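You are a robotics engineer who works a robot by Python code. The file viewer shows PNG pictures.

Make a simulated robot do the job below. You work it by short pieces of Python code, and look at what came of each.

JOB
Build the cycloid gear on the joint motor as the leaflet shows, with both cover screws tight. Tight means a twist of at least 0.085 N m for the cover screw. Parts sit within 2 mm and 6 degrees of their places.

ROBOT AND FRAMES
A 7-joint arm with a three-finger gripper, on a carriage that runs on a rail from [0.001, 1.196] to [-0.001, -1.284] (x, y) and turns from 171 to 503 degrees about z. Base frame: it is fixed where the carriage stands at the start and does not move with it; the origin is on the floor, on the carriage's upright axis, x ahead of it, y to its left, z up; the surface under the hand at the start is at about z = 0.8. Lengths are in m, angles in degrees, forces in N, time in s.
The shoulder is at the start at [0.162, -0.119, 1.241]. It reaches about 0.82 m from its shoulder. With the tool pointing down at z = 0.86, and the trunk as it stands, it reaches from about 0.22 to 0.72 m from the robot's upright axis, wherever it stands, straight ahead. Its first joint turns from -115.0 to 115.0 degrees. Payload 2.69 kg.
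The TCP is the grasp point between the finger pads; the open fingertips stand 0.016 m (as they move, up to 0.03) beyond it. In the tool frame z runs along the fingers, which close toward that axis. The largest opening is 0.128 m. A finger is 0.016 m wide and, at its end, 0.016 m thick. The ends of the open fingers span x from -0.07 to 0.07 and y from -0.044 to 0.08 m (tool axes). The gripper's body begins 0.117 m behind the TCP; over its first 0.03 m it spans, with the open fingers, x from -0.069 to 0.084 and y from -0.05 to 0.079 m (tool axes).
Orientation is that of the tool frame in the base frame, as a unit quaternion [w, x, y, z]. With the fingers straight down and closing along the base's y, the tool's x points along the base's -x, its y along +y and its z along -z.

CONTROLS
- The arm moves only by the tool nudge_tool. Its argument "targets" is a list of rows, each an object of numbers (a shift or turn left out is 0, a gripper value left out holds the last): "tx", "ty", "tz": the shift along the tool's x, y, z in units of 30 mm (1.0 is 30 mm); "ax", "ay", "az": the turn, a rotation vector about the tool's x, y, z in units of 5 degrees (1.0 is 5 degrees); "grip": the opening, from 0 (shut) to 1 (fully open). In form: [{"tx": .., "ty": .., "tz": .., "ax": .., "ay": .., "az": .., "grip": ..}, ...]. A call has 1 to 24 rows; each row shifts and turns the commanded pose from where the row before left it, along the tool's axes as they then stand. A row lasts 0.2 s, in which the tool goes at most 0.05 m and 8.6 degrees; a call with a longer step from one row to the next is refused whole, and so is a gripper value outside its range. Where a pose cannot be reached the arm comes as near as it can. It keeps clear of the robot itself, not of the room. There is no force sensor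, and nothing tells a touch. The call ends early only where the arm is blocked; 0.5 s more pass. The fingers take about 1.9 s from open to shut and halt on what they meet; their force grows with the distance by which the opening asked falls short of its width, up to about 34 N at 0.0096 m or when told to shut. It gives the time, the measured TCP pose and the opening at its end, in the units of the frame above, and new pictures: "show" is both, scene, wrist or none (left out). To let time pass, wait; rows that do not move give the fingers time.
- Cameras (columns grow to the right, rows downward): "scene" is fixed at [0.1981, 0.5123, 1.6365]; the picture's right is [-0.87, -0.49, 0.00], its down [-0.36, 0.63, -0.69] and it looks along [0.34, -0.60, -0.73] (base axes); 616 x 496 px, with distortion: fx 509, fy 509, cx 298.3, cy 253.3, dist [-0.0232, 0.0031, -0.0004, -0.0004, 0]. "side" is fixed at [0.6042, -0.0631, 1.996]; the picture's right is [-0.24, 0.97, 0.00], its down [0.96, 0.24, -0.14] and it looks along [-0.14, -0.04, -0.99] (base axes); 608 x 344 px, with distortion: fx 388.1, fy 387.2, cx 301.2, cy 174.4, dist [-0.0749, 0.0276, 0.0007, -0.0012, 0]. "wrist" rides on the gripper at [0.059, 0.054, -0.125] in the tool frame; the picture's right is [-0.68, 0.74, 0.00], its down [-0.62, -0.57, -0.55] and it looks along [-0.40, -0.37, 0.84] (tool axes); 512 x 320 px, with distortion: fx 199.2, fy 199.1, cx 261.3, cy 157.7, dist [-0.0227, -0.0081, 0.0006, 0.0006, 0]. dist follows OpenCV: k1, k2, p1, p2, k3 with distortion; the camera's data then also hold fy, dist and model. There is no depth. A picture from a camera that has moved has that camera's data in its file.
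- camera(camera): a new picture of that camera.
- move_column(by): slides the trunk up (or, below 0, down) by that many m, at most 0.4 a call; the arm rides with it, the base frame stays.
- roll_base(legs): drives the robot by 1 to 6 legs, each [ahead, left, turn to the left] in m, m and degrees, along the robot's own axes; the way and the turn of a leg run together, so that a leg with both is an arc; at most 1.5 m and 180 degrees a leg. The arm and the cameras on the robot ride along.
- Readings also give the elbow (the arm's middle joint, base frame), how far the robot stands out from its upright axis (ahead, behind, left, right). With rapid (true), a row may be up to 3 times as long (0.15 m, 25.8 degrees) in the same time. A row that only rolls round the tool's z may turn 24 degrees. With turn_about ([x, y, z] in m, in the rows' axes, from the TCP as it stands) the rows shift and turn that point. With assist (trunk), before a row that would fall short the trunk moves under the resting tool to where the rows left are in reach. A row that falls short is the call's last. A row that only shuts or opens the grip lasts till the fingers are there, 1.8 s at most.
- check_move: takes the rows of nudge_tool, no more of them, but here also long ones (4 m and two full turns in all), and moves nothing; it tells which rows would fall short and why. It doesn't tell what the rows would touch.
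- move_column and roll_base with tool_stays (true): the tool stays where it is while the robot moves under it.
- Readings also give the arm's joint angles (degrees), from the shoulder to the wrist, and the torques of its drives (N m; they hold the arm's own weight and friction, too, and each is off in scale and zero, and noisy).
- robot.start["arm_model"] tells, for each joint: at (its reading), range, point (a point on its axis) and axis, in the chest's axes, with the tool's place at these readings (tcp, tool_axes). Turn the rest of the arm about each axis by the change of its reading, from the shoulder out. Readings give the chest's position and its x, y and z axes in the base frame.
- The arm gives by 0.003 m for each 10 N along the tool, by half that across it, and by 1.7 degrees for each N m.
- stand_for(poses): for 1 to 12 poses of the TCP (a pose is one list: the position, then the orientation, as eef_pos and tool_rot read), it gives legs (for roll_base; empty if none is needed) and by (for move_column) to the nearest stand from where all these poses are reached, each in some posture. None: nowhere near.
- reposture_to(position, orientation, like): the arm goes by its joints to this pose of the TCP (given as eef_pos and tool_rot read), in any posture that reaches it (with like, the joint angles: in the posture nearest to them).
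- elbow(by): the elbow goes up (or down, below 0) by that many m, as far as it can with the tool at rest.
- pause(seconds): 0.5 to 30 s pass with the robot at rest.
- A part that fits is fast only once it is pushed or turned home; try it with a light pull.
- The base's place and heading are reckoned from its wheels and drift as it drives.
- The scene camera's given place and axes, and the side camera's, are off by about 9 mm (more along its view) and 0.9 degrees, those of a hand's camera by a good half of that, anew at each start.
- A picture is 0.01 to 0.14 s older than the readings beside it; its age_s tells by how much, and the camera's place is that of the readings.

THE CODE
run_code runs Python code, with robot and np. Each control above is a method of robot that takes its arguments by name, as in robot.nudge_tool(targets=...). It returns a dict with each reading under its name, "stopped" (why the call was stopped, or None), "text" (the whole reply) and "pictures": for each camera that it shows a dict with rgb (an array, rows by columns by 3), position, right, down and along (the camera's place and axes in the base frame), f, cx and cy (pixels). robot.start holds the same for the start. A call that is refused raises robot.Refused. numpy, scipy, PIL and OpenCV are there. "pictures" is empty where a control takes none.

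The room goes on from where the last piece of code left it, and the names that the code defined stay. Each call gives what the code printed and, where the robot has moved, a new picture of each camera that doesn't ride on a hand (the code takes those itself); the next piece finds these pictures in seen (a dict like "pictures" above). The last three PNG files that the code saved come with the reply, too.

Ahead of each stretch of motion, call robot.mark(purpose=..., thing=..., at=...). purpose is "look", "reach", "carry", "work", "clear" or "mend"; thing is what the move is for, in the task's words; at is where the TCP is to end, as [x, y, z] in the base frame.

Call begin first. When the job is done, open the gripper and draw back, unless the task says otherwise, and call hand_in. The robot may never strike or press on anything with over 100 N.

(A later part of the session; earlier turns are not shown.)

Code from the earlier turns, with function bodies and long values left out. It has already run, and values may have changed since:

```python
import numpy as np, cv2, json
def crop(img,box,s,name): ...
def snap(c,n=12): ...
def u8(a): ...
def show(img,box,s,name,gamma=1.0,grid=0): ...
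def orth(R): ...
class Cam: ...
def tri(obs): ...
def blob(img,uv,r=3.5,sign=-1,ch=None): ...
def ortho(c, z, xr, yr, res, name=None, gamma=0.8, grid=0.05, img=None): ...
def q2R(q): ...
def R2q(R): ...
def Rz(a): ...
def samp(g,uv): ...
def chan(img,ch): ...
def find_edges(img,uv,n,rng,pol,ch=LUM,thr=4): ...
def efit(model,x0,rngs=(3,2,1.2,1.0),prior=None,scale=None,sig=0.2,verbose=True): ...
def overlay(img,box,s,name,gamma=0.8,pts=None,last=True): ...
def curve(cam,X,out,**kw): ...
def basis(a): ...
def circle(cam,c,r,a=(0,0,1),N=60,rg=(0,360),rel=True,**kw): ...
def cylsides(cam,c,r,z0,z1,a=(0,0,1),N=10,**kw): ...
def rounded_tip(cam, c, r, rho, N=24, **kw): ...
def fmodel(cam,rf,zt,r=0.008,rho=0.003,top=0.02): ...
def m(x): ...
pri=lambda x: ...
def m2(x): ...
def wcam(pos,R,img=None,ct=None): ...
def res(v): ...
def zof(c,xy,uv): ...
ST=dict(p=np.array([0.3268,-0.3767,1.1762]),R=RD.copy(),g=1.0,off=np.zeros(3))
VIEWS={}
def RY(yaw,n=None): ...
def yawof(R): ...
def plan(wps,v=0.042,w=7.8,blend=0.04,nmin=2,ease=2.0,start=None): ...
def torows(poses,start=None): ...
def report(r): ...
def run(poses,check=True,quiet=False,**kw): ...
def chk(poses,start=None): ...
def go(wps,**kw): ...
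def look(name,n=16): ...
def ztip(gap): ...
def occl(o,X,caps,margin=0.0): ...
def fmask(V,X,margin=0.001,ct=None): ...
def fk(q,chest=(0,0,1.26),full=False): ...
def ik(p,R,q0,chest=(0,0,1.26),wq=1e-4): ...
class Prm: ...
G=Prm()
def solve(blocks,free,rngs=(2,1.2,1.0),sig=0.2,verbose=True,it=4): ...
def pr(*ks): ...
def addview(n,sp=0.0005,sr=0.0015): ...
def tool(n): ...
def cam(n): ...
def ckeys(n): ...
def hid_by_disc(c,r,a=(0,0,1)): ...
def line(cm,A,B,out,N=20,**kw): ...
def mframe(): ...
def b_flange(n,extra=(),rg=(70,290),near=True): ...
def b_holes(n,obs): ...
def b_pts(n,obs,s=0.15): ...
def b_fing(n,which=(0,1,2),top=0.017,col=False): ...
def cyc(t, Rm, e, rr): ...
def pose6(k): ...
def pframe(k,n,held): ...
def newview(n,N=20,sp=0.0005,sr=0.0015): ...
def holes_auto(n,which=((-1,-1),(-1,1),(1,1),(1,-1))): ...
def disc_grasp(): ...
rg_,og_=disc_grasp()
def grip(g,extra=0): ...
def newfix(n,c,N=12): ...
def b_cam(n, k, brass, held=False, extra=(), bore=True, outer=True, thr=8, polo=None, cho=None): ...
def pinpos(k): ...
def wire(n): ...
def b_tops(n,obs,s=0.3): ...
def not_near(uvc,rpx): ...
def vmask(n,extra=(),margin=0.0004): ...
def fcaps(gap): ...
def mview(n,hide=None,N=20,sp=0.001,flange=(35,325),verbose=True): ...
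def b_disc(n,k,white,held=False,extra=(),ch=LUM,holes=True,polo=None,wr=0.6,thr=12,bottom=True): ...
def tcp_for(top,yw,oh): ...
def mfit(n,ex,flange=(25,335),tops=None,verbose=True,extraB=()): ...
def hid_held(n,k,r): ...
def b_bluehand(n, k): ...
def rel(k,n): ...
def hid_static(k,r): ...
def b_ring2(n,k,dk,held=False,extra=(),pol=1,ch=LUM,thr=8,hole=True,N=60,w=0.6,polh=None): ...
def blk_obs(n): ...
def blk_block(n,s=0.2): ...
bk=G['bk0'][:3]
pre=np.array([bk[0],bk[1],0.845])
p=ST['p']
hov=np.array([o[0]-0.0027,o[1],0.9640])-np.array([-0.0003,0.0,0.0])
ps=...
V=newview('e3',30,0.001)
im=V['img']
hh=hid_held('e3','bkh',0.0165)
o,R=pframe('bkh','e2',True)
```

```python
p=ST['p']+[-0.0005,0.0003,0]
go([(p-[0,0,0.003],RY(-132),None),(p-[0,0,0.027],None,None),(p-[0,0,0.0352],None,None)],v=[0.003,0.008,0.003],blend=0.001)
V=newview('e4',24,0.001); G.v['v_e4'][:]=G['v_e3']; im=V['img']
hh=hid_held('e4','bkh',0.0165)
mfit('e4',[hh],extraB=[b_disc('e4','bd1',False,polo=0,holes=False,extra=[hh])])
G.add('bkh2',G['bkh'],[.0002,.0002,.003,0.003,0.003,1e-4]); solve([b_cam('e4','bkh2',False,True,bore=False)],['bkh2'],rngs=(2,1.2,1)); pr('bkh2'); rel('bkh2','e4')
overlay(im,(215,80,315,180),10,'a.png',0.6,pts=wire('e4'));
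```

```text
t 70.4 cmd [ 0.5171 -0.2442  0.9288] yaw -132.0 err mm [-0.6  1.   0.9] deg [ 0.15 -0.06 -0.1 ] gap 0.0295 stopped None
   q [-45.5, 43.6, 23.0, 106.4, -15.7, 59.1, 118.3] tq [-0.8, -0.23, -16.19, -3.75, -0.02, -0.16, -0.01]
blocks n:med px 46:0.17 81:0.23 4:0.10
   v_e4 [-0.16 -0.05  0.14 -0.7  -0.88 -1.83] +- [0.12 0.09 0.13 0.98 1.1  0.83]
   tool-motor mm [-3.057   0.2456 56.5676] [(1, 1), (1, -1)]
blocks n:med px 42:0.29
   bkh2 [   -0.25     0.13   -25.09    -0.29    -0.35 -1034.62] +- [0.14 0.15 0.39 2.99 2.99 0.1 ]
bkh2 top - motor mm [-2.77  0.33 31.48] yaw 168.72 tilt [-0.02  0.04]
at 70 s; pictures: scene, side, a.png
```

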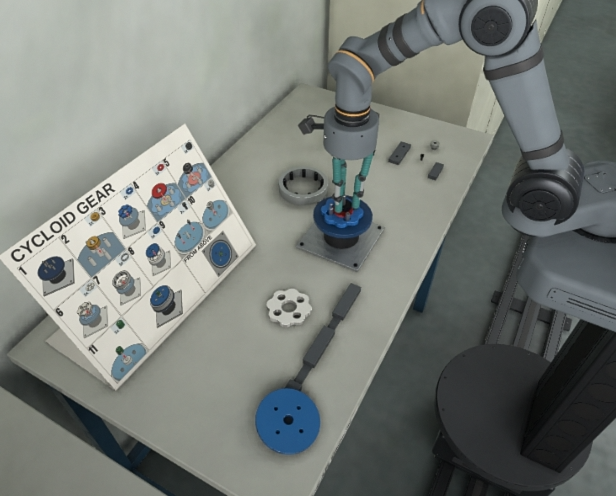

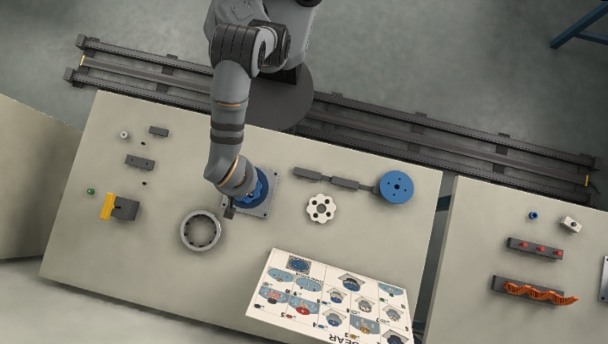

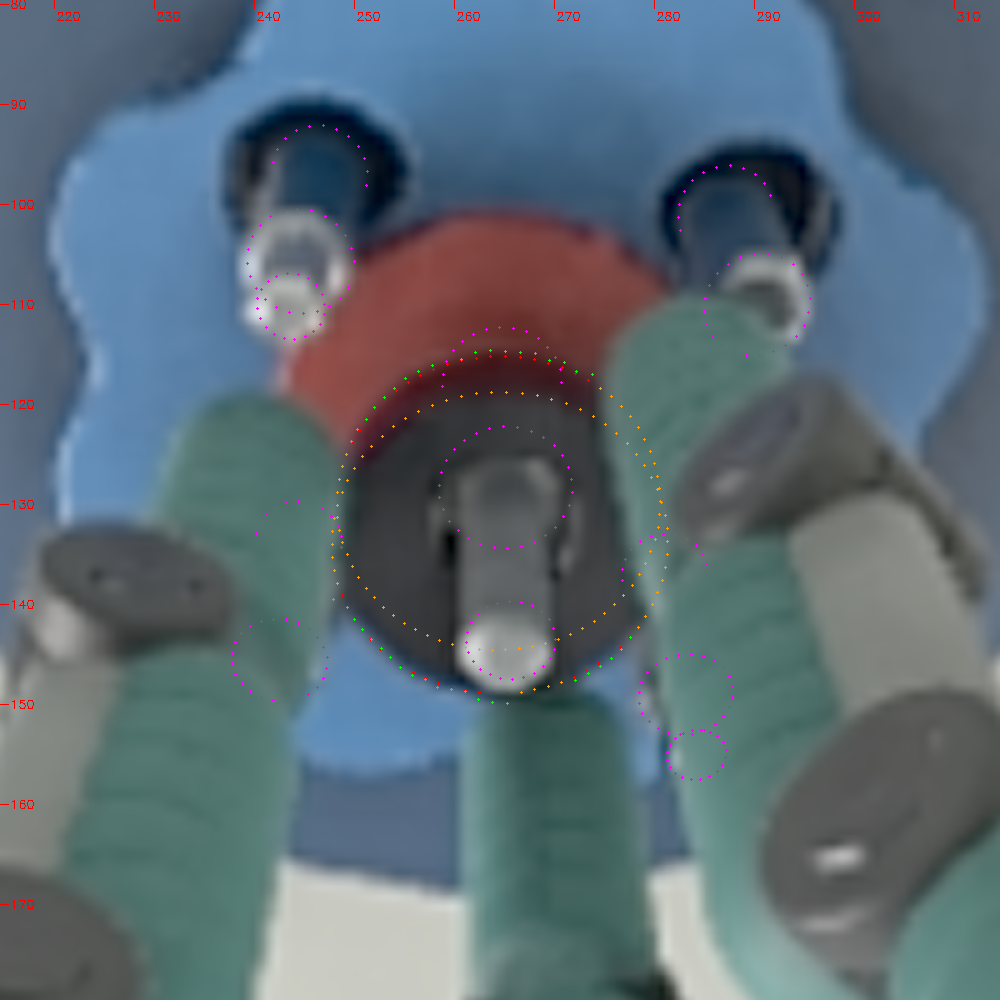

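```python
robot.mark(purpose='clear',thing='black cam',at=[float(ST['p'][0]),float(ST['p'][1]),0.97])
grip(0.035/0.128,1)
V=newview('e5',24,0.001); G.v['v_e5'][:]=G['v_e4']; im=V['img']
G.add('bk2',np.r_[mframe()[0]+[-0.0027,0,0.0245],0,0,np.pi],[.0003,.0003,.005,.005,.005,1e-4])
hh=hid_static('bk2',0.022)
mfit('e5',[hh],extraB=[b_disc('e5','bd1',False,polo=0,holes=False,extra=[hh])])
solve([b_cam('e5','bk2',False,bore=False)],['bk2'],rngs=(3,2,1.2,1)); print((G['bk2'][:3]-mframe()[0])*1000)
overlay(im,(215,80,315,180),10,'a.png',0.6);
```

```text
t 71.2 cmd [ 0.5171 -0.2442  0.9288] yaw -132.0 err mm [-0.6  1.   1. ] deg [-0.14  0.31 -0.1 ] gap 0.0348 stopped None
   q [-45.4, 43.2, 23.3, 105.8, -16.2, 59.9, 118.5] tq [-0.16, -0.47, -15.9, -3.72, -0.06, -0.13, -0.06]
blocks n:med px 47:0.26 77:0.17 4:0.12
   v_e5 [-0.72 -0.21  0.02 -2.79  1.29 -2.56] +- [0.12 0.09 0.13 0.97 1.11 0.84]
   tool-motor mm [-3.6184  0.09   56.4452] [(1, 1), (1, -1)]
blocks n:med px 47:0.15
[-2.5749  0.0679 26.3111]
at 71 s; pictures: scene, side, a.png
```

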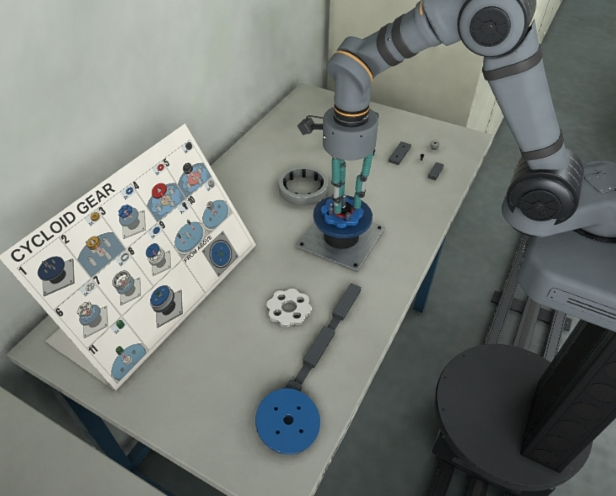

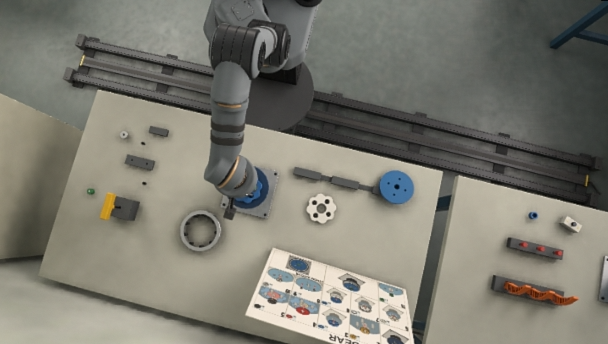

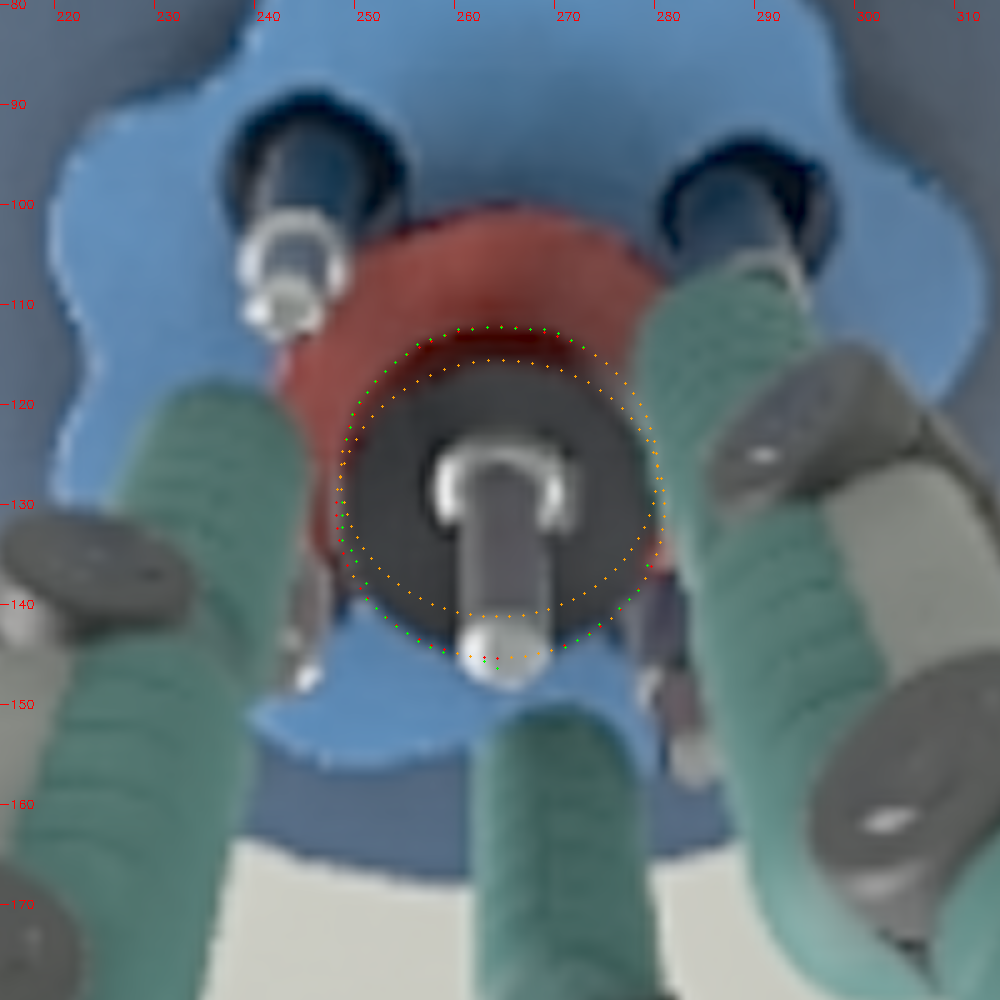

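```python
p=ST['p']; wd=G['wd1'][:3]; ya=np.degrees(G['wd1'][5]); av=ya+22.5+135; ev=Rz(av)@np.array([1.,0,0]); yw=av-210
pg=wd+ev*og_; pg[2]=0.8284; pg=pg-np.array([-0.0003,-0.0002,0.0])
ps=plan([(p+[0,0,0.045],None,0.33),([0.522,-0.07,0.965],RY(yw-8),0.75),(pg+[0,0,0.04],RY(yw),0.82),(pg,None,0.81)],v=[0.022,0.042,0.035,0.014],blend=[0.012,0.05,0.015])
print(yw,len(ps),chk(ps)['text'])
robot.mark(purpose='reach',thing='white cycloid disc',at=list(pg))
run(ps)
V=newview('f1',20,0.002); im=V['img']
solve([b_disc('f1','wd1',True)],['v_f1'],rngs=(3,2,1.2,1)); pr('v_f1')
overlay(im,(150,50,370,230),5,'a.png');
```

```text
-78.8166129176881 16 every row is in reach
t 74.9 cmd [ 0.5275 -0.0192  0.8284] yaw -78.8 err mm [-0.1  0.   0.9] deg [-0.32 -0.03  0.1 ] gap 0.1041 stopped None
   q [-51.1, 19.4, 48.9, 84.0, -15.0, 55.1, 96.2] tq [-0.18, -0.38, -21.49, -3.32, -0.05, -0.14, 0.01]
blocks n:med px 227:0.14
   v_f1 [ 0.32 -1.21 -0.47 -1.67  0.16  0.89] +- [0.06 0.08 0.13 1.36 1.35 1.15]
at 75 s; pictures: scene, side, a.png
```

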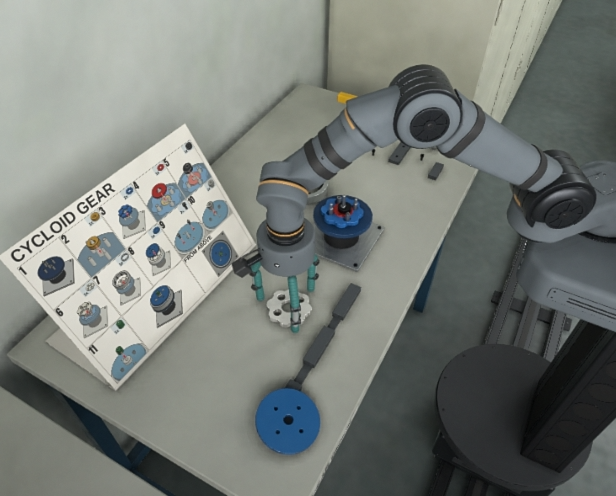

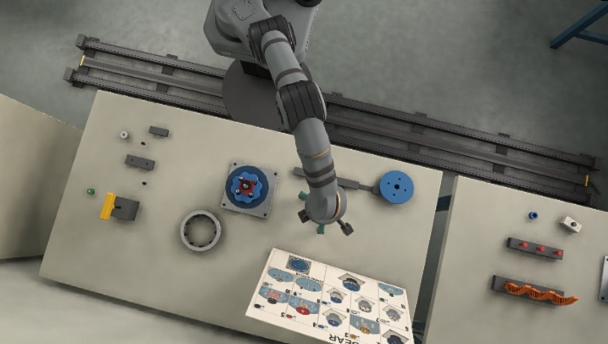

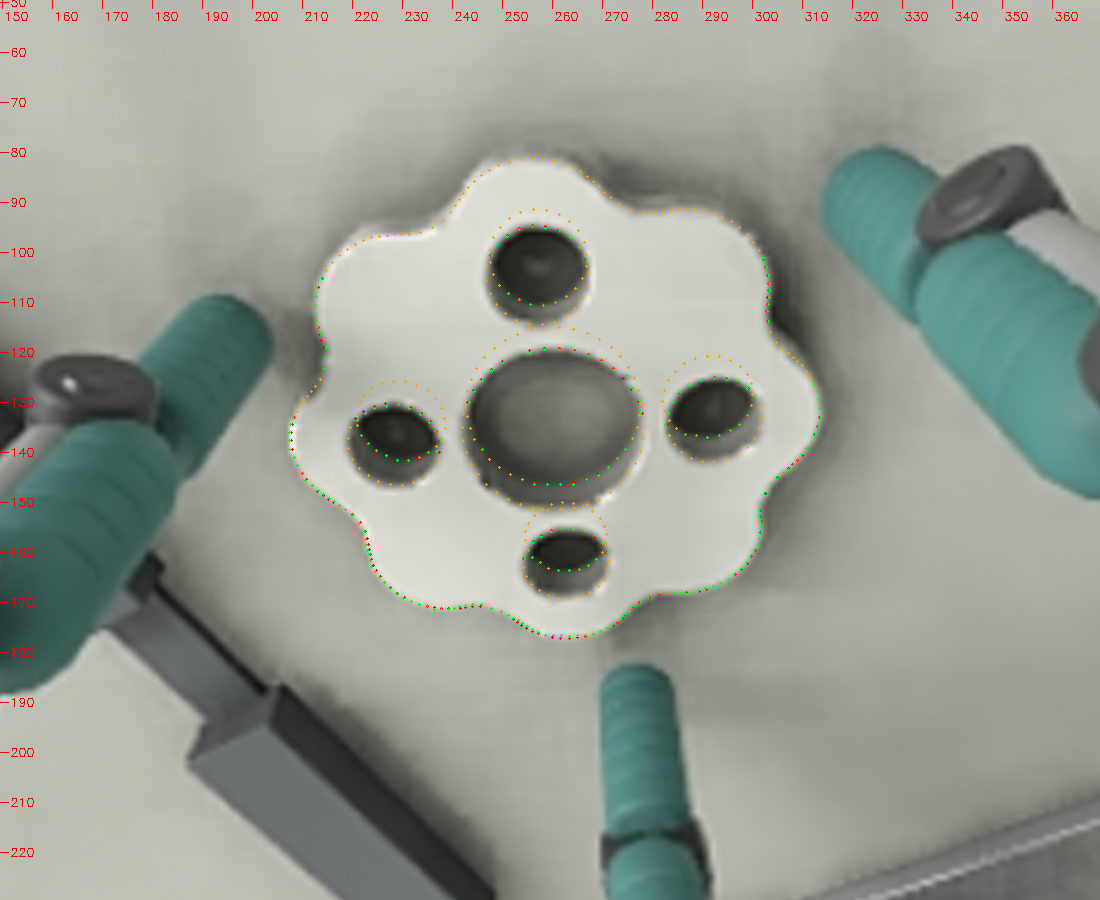

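```python
grip((0.0855-0.0075)/0.128)
V=newview('f2',20,0.002)
oh0=Rz(-yw)@(ev*-og_)
G.add('wdh',[oh0[0],oh0[1],-0.020,0,0,np.radians(ya-yw)],[.01,.01,.01,.02,.02,.1])
solve([b_disc('f2','wdh',True,True)],['wdh'],rngs=(3,2,1.2,1)); pr('wdh')
oh,Rh=pose6('wdh'); yw2=45-np.degrees(G['wdh'][5])+np.degrees(G['mot'][3]); print('yaw',yw2,oh-oh0)
assert abs(ST['r']['finger_gap']-0.0855)<0.002 and abs(yw2+7.5)<5 and np.linalg.norm((oh-oh0)[:2])<0.0015
o,_=mframe(); off=np.array([-0.0003,0,0.0001])
low=tcp_for([o[0]-0.0024,o[1],o[2]+0.0385],yw2,oh); p=ST['p']
robot.mark(purpose='carry',thing='white cycloid disc onto the pins and the black cam',at=list(low-[0,0,0.0135]))
ps=plan([(p+[0,0,0.09],RY(yw+8),None),([0.522,-0.11,0.975],RY(-45),None),([low[0],low[1],0.974],RY(yw2),None),([low[0],low[1],0.948],None,None),(low,None,None)],v=[0.035,0.042,0.035,0.012,0.006],blend=[0.03,0.04,0.012,0.001])
print(len(ps),chk(ps)['text']); run(ps)
V=newview('f3',24,0.001); G.v['v_f3'][:]=G['v_d5']
mfit('f3',[hid_held('f3','wdh',0.047)])
G.add('wdh3',G['wdh'],[.01,.01,.001,.01,.01,.1]); G.mu['wdh3'][3:5]=0
solve([b_disc('f3','wdh3',True,True)],['wdh3'],rngs=(2,1.2,1)); pr('wdh3'); rel('wdh3','f3')
overlay(V['img'],(180,30,350,200),7,'a.png',pts=wire('f3'));
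```

```text
t 75.8 cmd [ 0.5275 -0.0192  0.8284] yaw -78.8 err mm [-0.3  0.   1. ] deg [-0.32 -0.03  0.1 ] gap 0.0848 stopped None
   q [-51.1, 19.4, 48.9, 84.1, -15.0, 55.0, 96.2] tq [0.17, -0.36, -20.8, -3.59, -0.17, 0.01, 0.01]
blocks n:med px 211:0.09
   wdh [ -2.67  -1.41 -19.7    3.77  11.59 925.79] +- [0.08 0.07 0.17 3.2  3.09 1.9 ]
yaw -8.149648556832492 [-0.0001  0.0001 -0.0197]
18 every row is in reach
t 79.7 cmd [ 0.5207 -0.2435  0.9305] yaw -8.1 err mm [-0.4 -1.3  1.3] deg [-0.11  0.01  0.  ] gap 0.0848 stopped None
   q [-28.0, 19.0, 19.6, 112.2, -15.1, 56.4, 2.4] tq [-0.57, -0.17, -14.9, -3.48, -0.01, -0.1, -0.06]
blocks n:med px 25:0.17 4:0.04
   v_f3 [-0.22 -1.06 -0.77  0.03  0.57 -0.24] +- [0.14 0.14 0.27 1.22 1.2  0.9 ]
   tool-motor mm [ 0.5255 -0.0375 57.3261] [(-1, -1), (-1, 1)]
blocks n:med px 202:0.13
   wdh3 [ -2.8   -1.32 -19.76   7.03   4.64 926.75] +- [0.09 0.08 0.2  3.23 3.37 2.06]
wdh3 top - motor mm [-2.44 -0.95 37.57] yaw 45.04 tilt [ 0.24 -0.44]
at 80 s; pictures: scene, side, a.png
```

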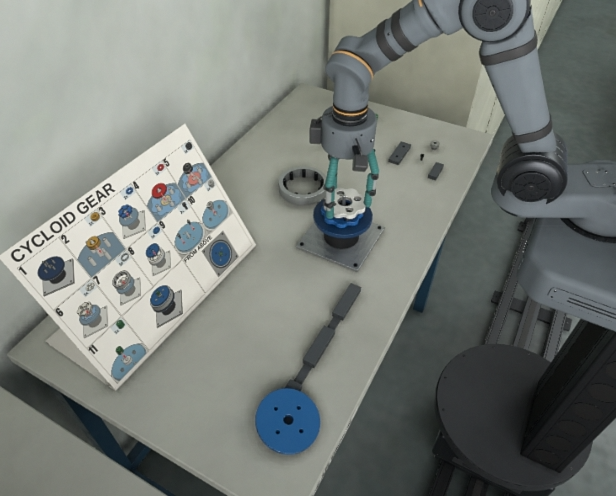

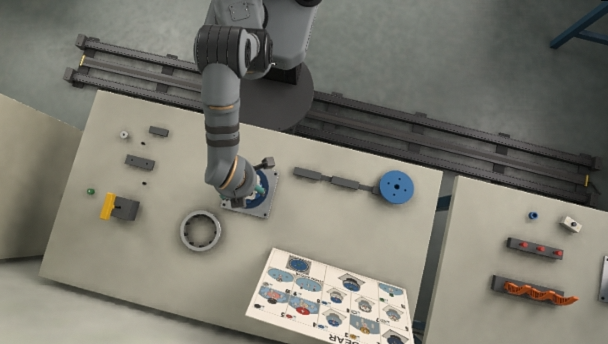

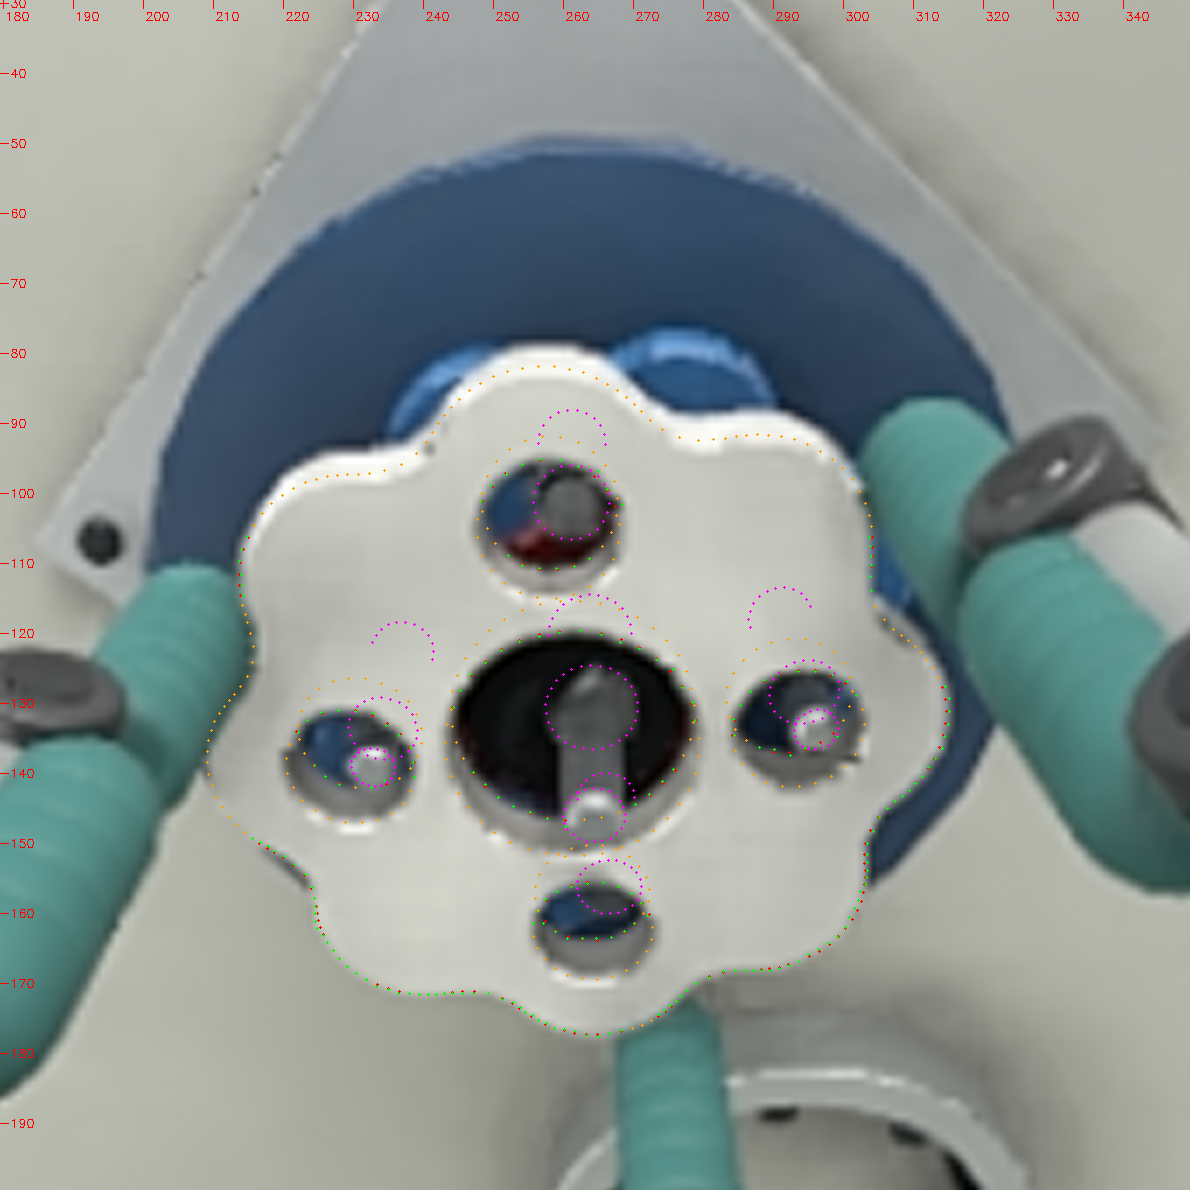

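```python
p=ST['p']+[-0.00015,0.0009,0]
go([(p-[0,0,0.0015],None,None),(p-[0,0,0.0135],None,None)],v=[0.001,0.003],blend=0.0005,ease=1)
V=newview('f4',24,0.001); G.v['v_f4'][:]=G['v_f3']
mfit('f4',[hid_held('f4','wdh3',0.047)])
G.add('wdh4',G['wdh3'],[.01,.01,.002,.01,.01,.1])
solve([b_disc('f4','wdh4',True,True)],['wdh4'],rngs=(2,1.2,1)); pr('wdh4'); rel('wdh4','f4')
show(V['img'],(180,30,350,200),7,'a.png',1.0,10);
```

```text
t 81.3 cmd [ 0.5206 -0.2426  0.917 ] yaw -8.1 err mm [-0.6  0.2  2.3] deg [-0.12 -0.11  0.  ] gap 0.0848 stopped None
   q [-28.5, 19.3, 21.0, 113.6, -14.2, 53.0, 3.5] tq [-0.68, -0.13, -14.04, -3.37, 0.02, -0.16, 0.02]
blocks n:med px 36:0.19 2:0.01
   v_f4 [-0.35 -0.56  0.45 -0.35 -0.11  0.04] +- [0.12 0.13 0.19 1.28 1.27 1.12]
   tool-motor mm [ 0.239   1.3617 45.0413] [(-1, 1)]
blocks n:med px 191:0.14
   wdh4 [ -3.    -1.06 -19.19   6.29   7.93 927.76] +- [0.09 0.08 0.19 3.25 3.31 2.15]
wdh4 top - motor mm [-2.88  0.73 25.85] yaw 45.12 tilt [ 0.39 -0.4 ]
at 81 s; pictures: scene, side, a.png
```

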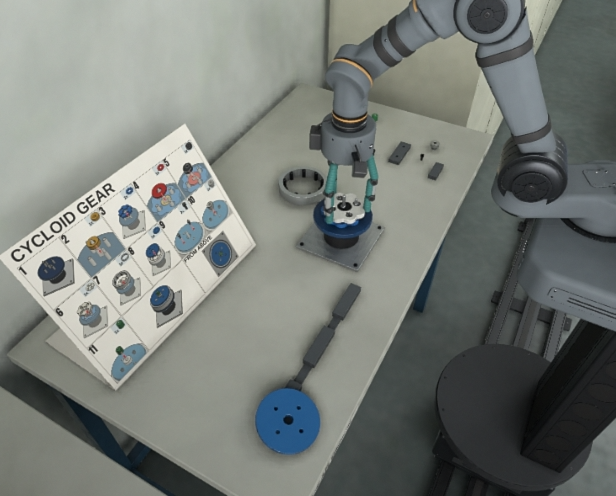

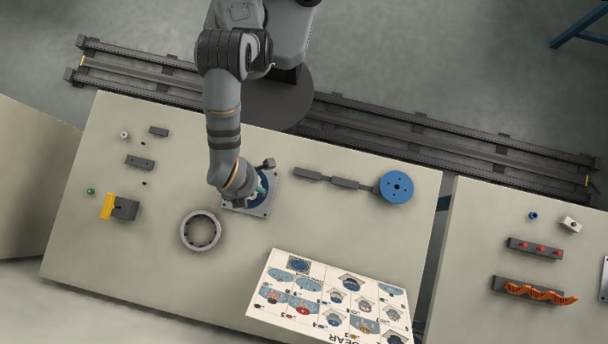

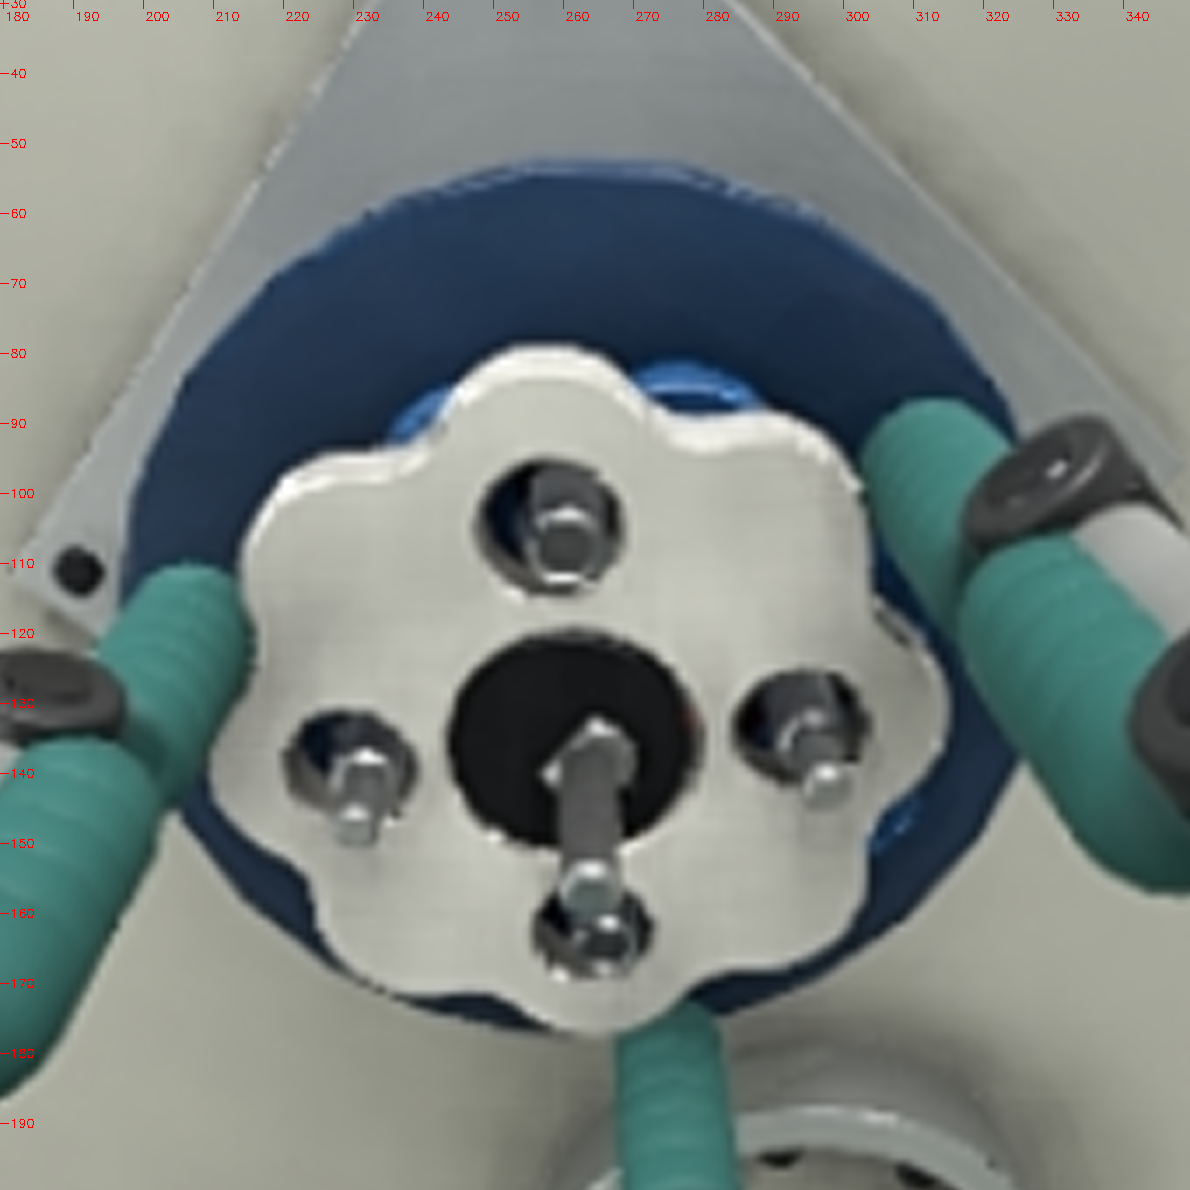

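```python
robot.mark(purpose='clear',thing='white cycloid disc',at=[float(ST['p'][0]),float(ST['p'][1]),0.97])
grip(0.76)
V=newview('f5',24,0.001); G.v['v_f5'][:]=G['v_f4']
G.add('wd2',np.r_[mframe()[0]+[-0.0027,0,0.025],0,0,np.radians(45)],[.01,.01,.01,.01,.01,.1])
mfit('f5',[hid_static('wd2',0.047)])
solve([b_disc('f5','wd2',True)],['wd2'],rngs=(2,1.2,1)); print((G['wd2'][:3]-mframe()[0])*1000,np.degrees(G['wd2'][3:]))
G.add('rg0',[0.678,-0.357,0.823,0,0,np.radians(21)],[.01,.01,.005,1e-4,1e-4,.3])
G.add('rd',[0.061,0.0505,0.024,0.048,0.0043,0.001],[0.002,0.002,0.003,0.002,0.001,0.001]) # outer, inner, height, pin circle, pin r, pin top below ring top
def b_ring(n,k,held=False,extra=(),pins=True,rim=True,thr=8,polo=0,pinb=True):
    def fn(G):
        cm=cam(n); o,R=pframe(k,n,held); d=G['rd']; mk=vmask(n,extra); L=[]; a=R[:,2]
        def facing(X,N): v=cm.p-X; return (v*N).sum(1)/np.linalg.norm(v,axis=1)
        th=np.linspace(0,2*np.pi,120,endpoint=False); u=np.stack([np.cos(th),np.sin(th),0*th],1)@R.T
        if rim:
            X=o+d[0]*u; f=facing(X,u)
            L.append(curve(cm,X,u,pol=polo,thr=thr,w=0.5,mask=lambda X,f=f:mk(X)&(f<0)))
            X=o+d[1]*u; f=facing(X,-u)
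            L.append(curve(cm,X,-u,pol=-1,thr=thr,w=0.5,mask=lambda X,f=f:mk(X)))
        if pins:
            def vis(X): 
                D=X-cm.p; t=((o-cm.p)@a)/(D@a); Y=cm.p+t[:,None]*D
                return mk(X)&(np.linalg.norm(Y-o,axis=1)<d[1]-0.0012)
            for j in range(9):
                e=R@np.array([np.cos(j*2*np.pi/9),np.sin(j*2*np.pi/9),0]); c=o+d[3]*e
                for cv in cylsides(cm,c,d[4],-d[2]+0.004,-d[5]-0.0015,a,N=8,pol=1,thr=20,w=0.7):
                    cv['mask']=lambda X:vis(X)&(np.linalg.norm((X-o)-np.outer((X-o)@a,a),axis=1)<d[1]-0.0005); L.append(cv)
                cv=circle(cm,c-a*(d[5]+0.001),d[4],a,N=16,pol=1,thr=20,w=0.7); f=facing(cv['X'],(cv['X']-c+a*(d[5]+0.001))/d[4]); cv['mask']=lambda X,f=f:vis(X)&(f<-0.05); L.append(cv)
                if pinb:
                    cv=circle(cm,c-a*(d[2]-0.001),d[4],a,N=10,rg=(-70,70),pol=1,thr=20,w=0.4); cv['mask']=vis; L.append(cv)
        return L
    return (ckeys(n)+[k,'rd'],fn)
Br=[b_ring(n,'rg0') for n in ['b3','d1','m1','start','w1']]
solve(Br,['rg0'],rngs=(4,3,2)); solve(Br,['rg0','rd'],rngs=(2,1.2,1)); pr('rg0','rd'); print(np.degrees(G['rg0'][5]))
overlay(VIEWS['b3']['img'],(340,62,445,160),10,'a.png'); overlay(VIEWS['d1']['img'],(285,0,480,80),8,'b.png');
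```

```text
t 82.1 cmd [ 0.5206 -0.2426  0.917 ] yaw -8.1 err mm [-0.1 -1.4  1.2] deg [-0.12 -0.11  0.  ] gap 0.0974 stopped None
   q [-28.5, 19.4, 21.0, 113.7, -14.1, 52.7, 3.6] tq [0.16, -0.54, -14.4, -3.7, -0.08, 0.0, -0.01]
blocks n:med px 38:0.16 2:0.04
   v_f5 [-0.46 -0.55 -0.55 -0.14 -0.34 -0.39] +- [0.12 0.13 0.17 1.28 1.26 1.1 ]
   tool-motor mm [ 0.1335  1.3698 44.0461] [(-1, 1)]
blocks n:med px 205:0.13
[-2.8695  0.8255 25.698 ] [ 0.1074  0.1592 44.8512]
blocks n:med px 312:0.20 112:0.34 230:0.17 291:0.16 279:0.30
blocks n:med px 302:0.12 109:0.21 227:0.17 284:0.14 258:0.14
   rg0 [ 677.93 -356.61  822.2     0.01    0.    295.99] +- [0.04 0.04 0.06 0.1  0.1  0.97]
   rd [60.46 50.39 23.97 48.25  4.71  0.43] +- [0.07 0.04 0.15 0.07 0.05 0.12]
16.959130735353696
at 82 s; pictures: scene, side, a.png, b.png
```

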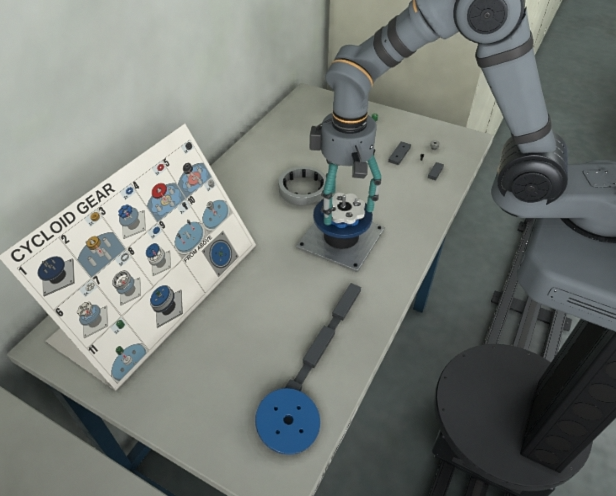

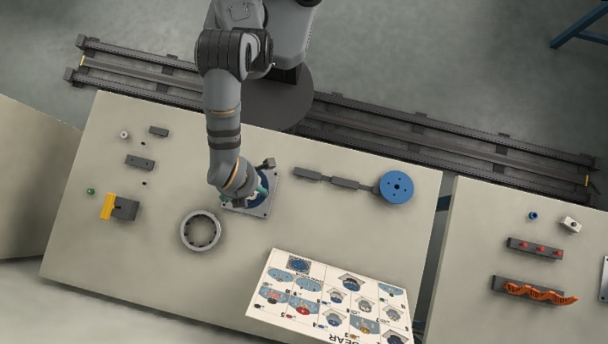

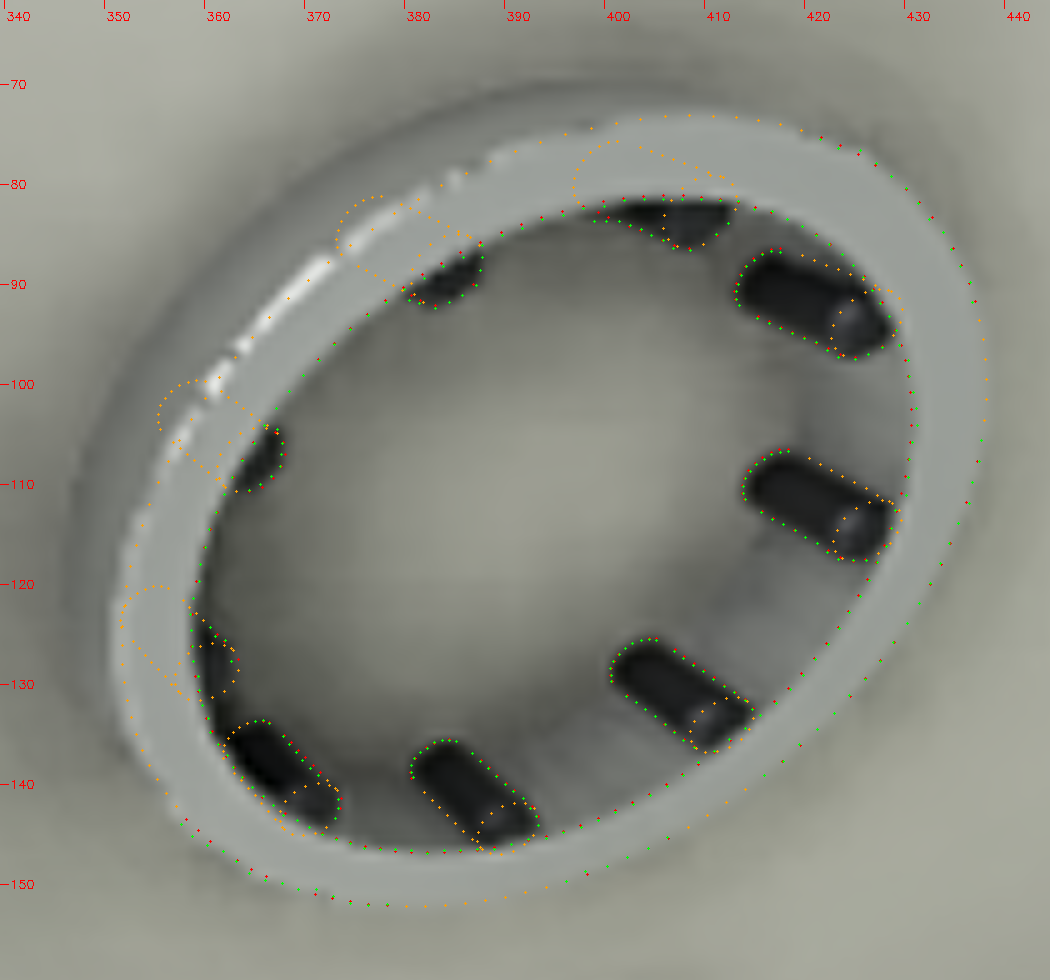

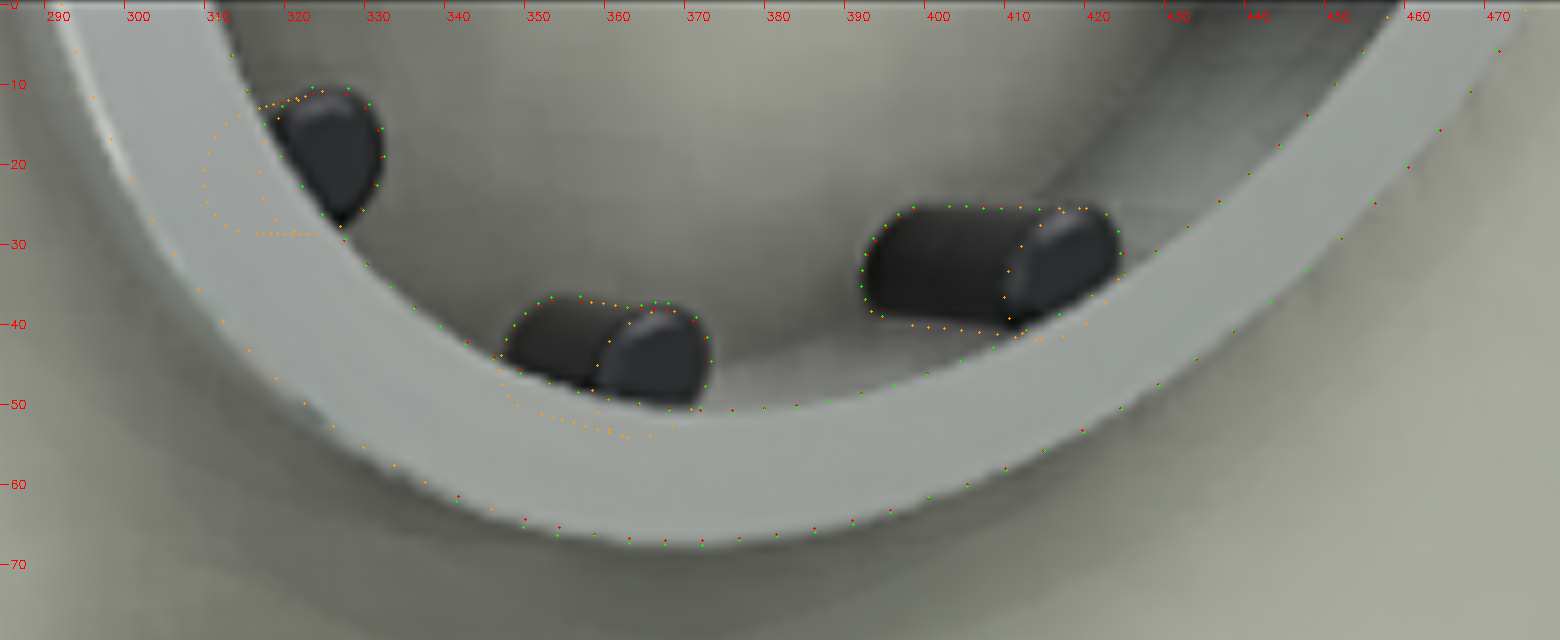

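```python
p=ST['p']; rg=G['rg0'][:3]
pg=np.array([rg[0],rg[1],0.8255])-np.array([-0.0003,-0.0007,-0.0002])
ps=plan([(p+[0,0,0.048],None,0.9),([0.655,-0.34,0.945],RY(0),1.0),(pg+[0,0,0.05],RY(0),None),(pg+[0,0,0.02],None,None),(pg,None,None)],v=[0.022,0.042,0.03,0.014,0.008],blend=[0.012,0.04,0.015,0.001])
print(len(ps),chk(ps)['text'])
robot.mark(purpose='reach',thing='pin ring',at=list(pg))
run(ps)
V=newview('g1',20,0.002); im=V['img']
solve([b_ring('g1','rg0')],['v_g1'],rngs=(3,2,1.2,1)); pr('v_g1'); print((G['rg0'][:3]-tool('g1')[0])*1000)
overlay(im,(160,45,370,225),6,'a.png');
```

```text
15 every row is in reach
t 85.4 cmd [ 0.6782 -0.3559  0.8257] yaw 0.0 err mm [-0.1 -0.7  1.4] deg [0.23 0.23 0.  ] gap 0.128 stopped None
   q [-10.2, 12.3, 55.3, 70.9, -17.1, 63.3, -19.1] tq [0.21, -0.94, -23.01, -3.88, -0.07, -0.07, -0.01]
blocks n:med px 314:0.14
   v_g1 [-0.35 -1.38 -0.88 -0.85  0.11  0.37] +- [0.04 0.04 0.08 1.19 1.2  0.86]
[ 0.0474  0.6785 -2.6249]
at 85 s; pictures: scene, side, a.png
```

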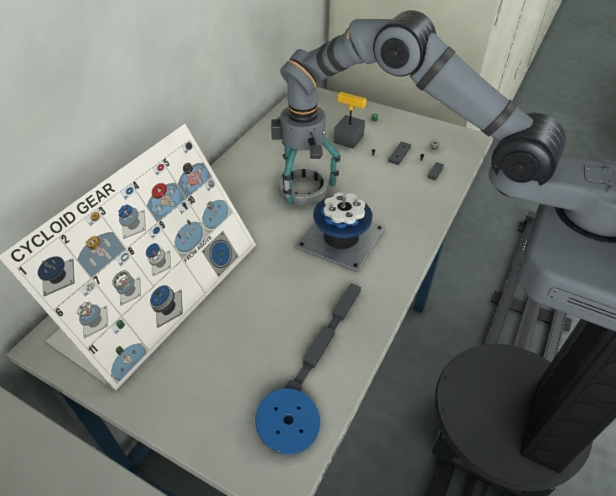

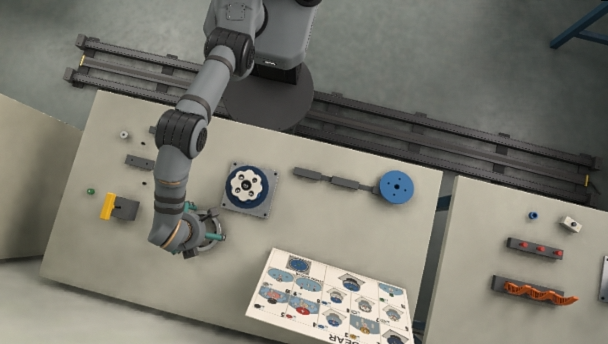

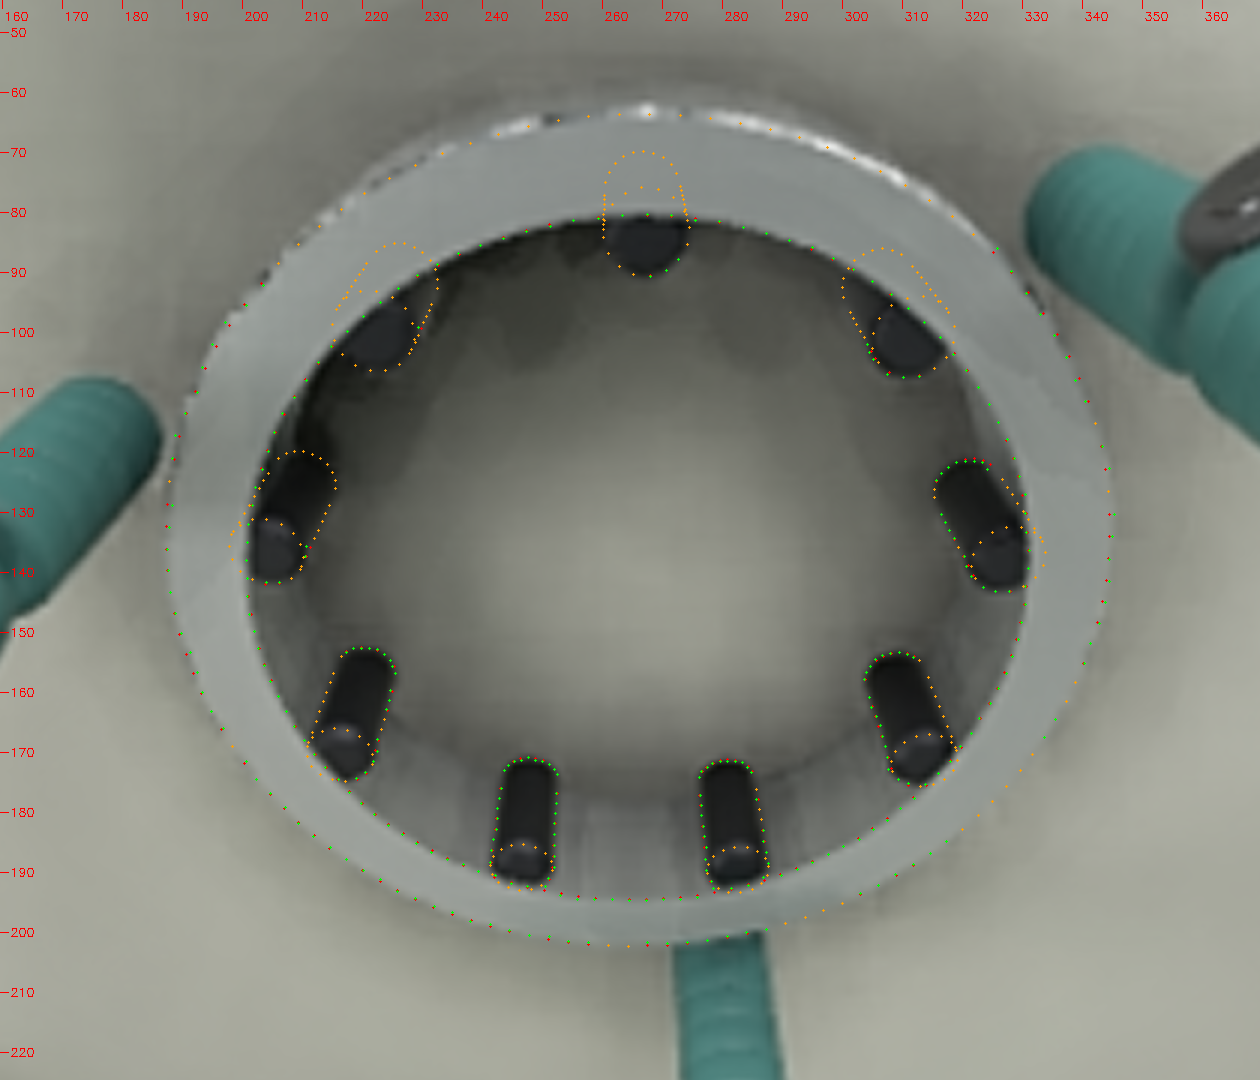

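```python
grip(0.113/0.128)
V=newview('g2',20,0.002)
G.add('rgh',[0,0,-0.0026,0,0,np.radians(17)],[.002,.002,.005,.02,.02,.1])
solve([b_ring('g2','rgh',True)],['rgh'],rngs=(3,2,1.2,1)); pr('rgh')
def clear_ring(x):
    out=[]
    pins=np.array([x[0],x[1]])+G['rd'][3]*np.array([[np.cos(a),np.sin(a)] for a in np.radians(x[2]+40*np.arange(9))])
    X,_=cyc(np.linspace(0,2*np.pi,1500),*G['dd'][:3])
    for k,ph in (('bd1',0),('wd2',22.5)):
        Y=(X@Rz(np.degrees(G[k][5])+ph).T+G[k][:3]-mframe()[0])[:,:2]
        out+=[np.linalg.norm(Y-q,axis=1).min()-G['rd'][4] for q in pins]
    return np.array(out)
from scipy.optimize import minimize
s=minimize(lambda x:np.log(np.exp(-clear_ring([x[0]/1000,x[1]/1000,x[2]])*1000*5).sum()),[0,0,0],method='Nelder-Mead',options=dict(initial_simplex=[[0,0,0],[.3,0,0],[0,.3,0],[0,0,.5]])); xr=s.x
print('best',xr,np.round(clear_ring([xr[0]/1000,xr[1]/1000,xr[2]])*1000,2))
oh,Rh=pose6('rgh'); yw2=xr[2]-np.degrees(G['rgh'][5]); print('yaw',yw2)
assert abs(ST['r']['finger_gap']-0.121)<0.003 and abs(yw2+17)<4
o,_=mframe(); off=np.array([-0.0003,-0.0007,-0.0005])
low=tcp_for([o[0],o[1]+0.0002,o[2]+0.0257+0.0035+0.024],yw2,oh); p=ST['p']
robot.mark(purpose='carry',thing='pin ring over both discs',at=list(low-[0,0,0.028]))
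ps=plan([(p+[-0.003,0.002,0.085],None,None),([0.61,-0.305,0.975],RY(-8),None),([low[0],low[1],0.975],RY(yw2),None),([low[0],low[1],0.948],None,None),(low,None,None)],v=[0.03,0.04,0.035,0.012,0.007],blend=[0.025,0.035,0.012,0.001])
print(len(ps),chk(ps)['text']); run(ps)
V=newview('g3',24,0.001); G.v['v_g3'][:]=G['v_f3']
show(V['img'],(160,5,370,225),6,'a.png',0.9,10);
```

```text
t 86.2 cmd [ 0.6782 -0.3559  0.8257] yaw 0.0 err mm [ 1.1 -0.1  3. ] deg [0.23 0.23 0.  ] gap 0.1205 stopped None
   q [-10.2, 12.2, 55.3, 70.9, -17.0, 63.4, -19.1] tq [0.61, -0.07, -22.13, -3.8, -0.11, -0.42, -0.02]
blocks n:med px 291:0.12
   rgh [  0.15  -0.07  -3.13   2.28   0.15 296.81] +- [0.05 0.05 0.11 2.12 2.06 1.17]
best [-0.399   0.4271 -1.1376] [1.61 1.27 1.06 0.96 0.92 0.93 0.99 1.13 1.39 0.92 0.95 1.04 1.23 1.57 1.43 1.15 1.   0.93]
yaw -18.143653465884107
16 every row is in reach
t 89.9 cmd [ 0.5201 -0.2435  0.9292] yaw -18.1 err mm [-0.3 -0.3  1.9] deg [-0.13 -0.1   0.2 ] gap 0.1205 stopped None
   q [-28.9, 20.1, 19.5, 112.4, -15.0, 55.9, 12.1] tq [0.36, -0.38, -16.28, -4.05, -0.04, -0.06, -0.07]
at 90 s; pictures: scene, side, a.png
```

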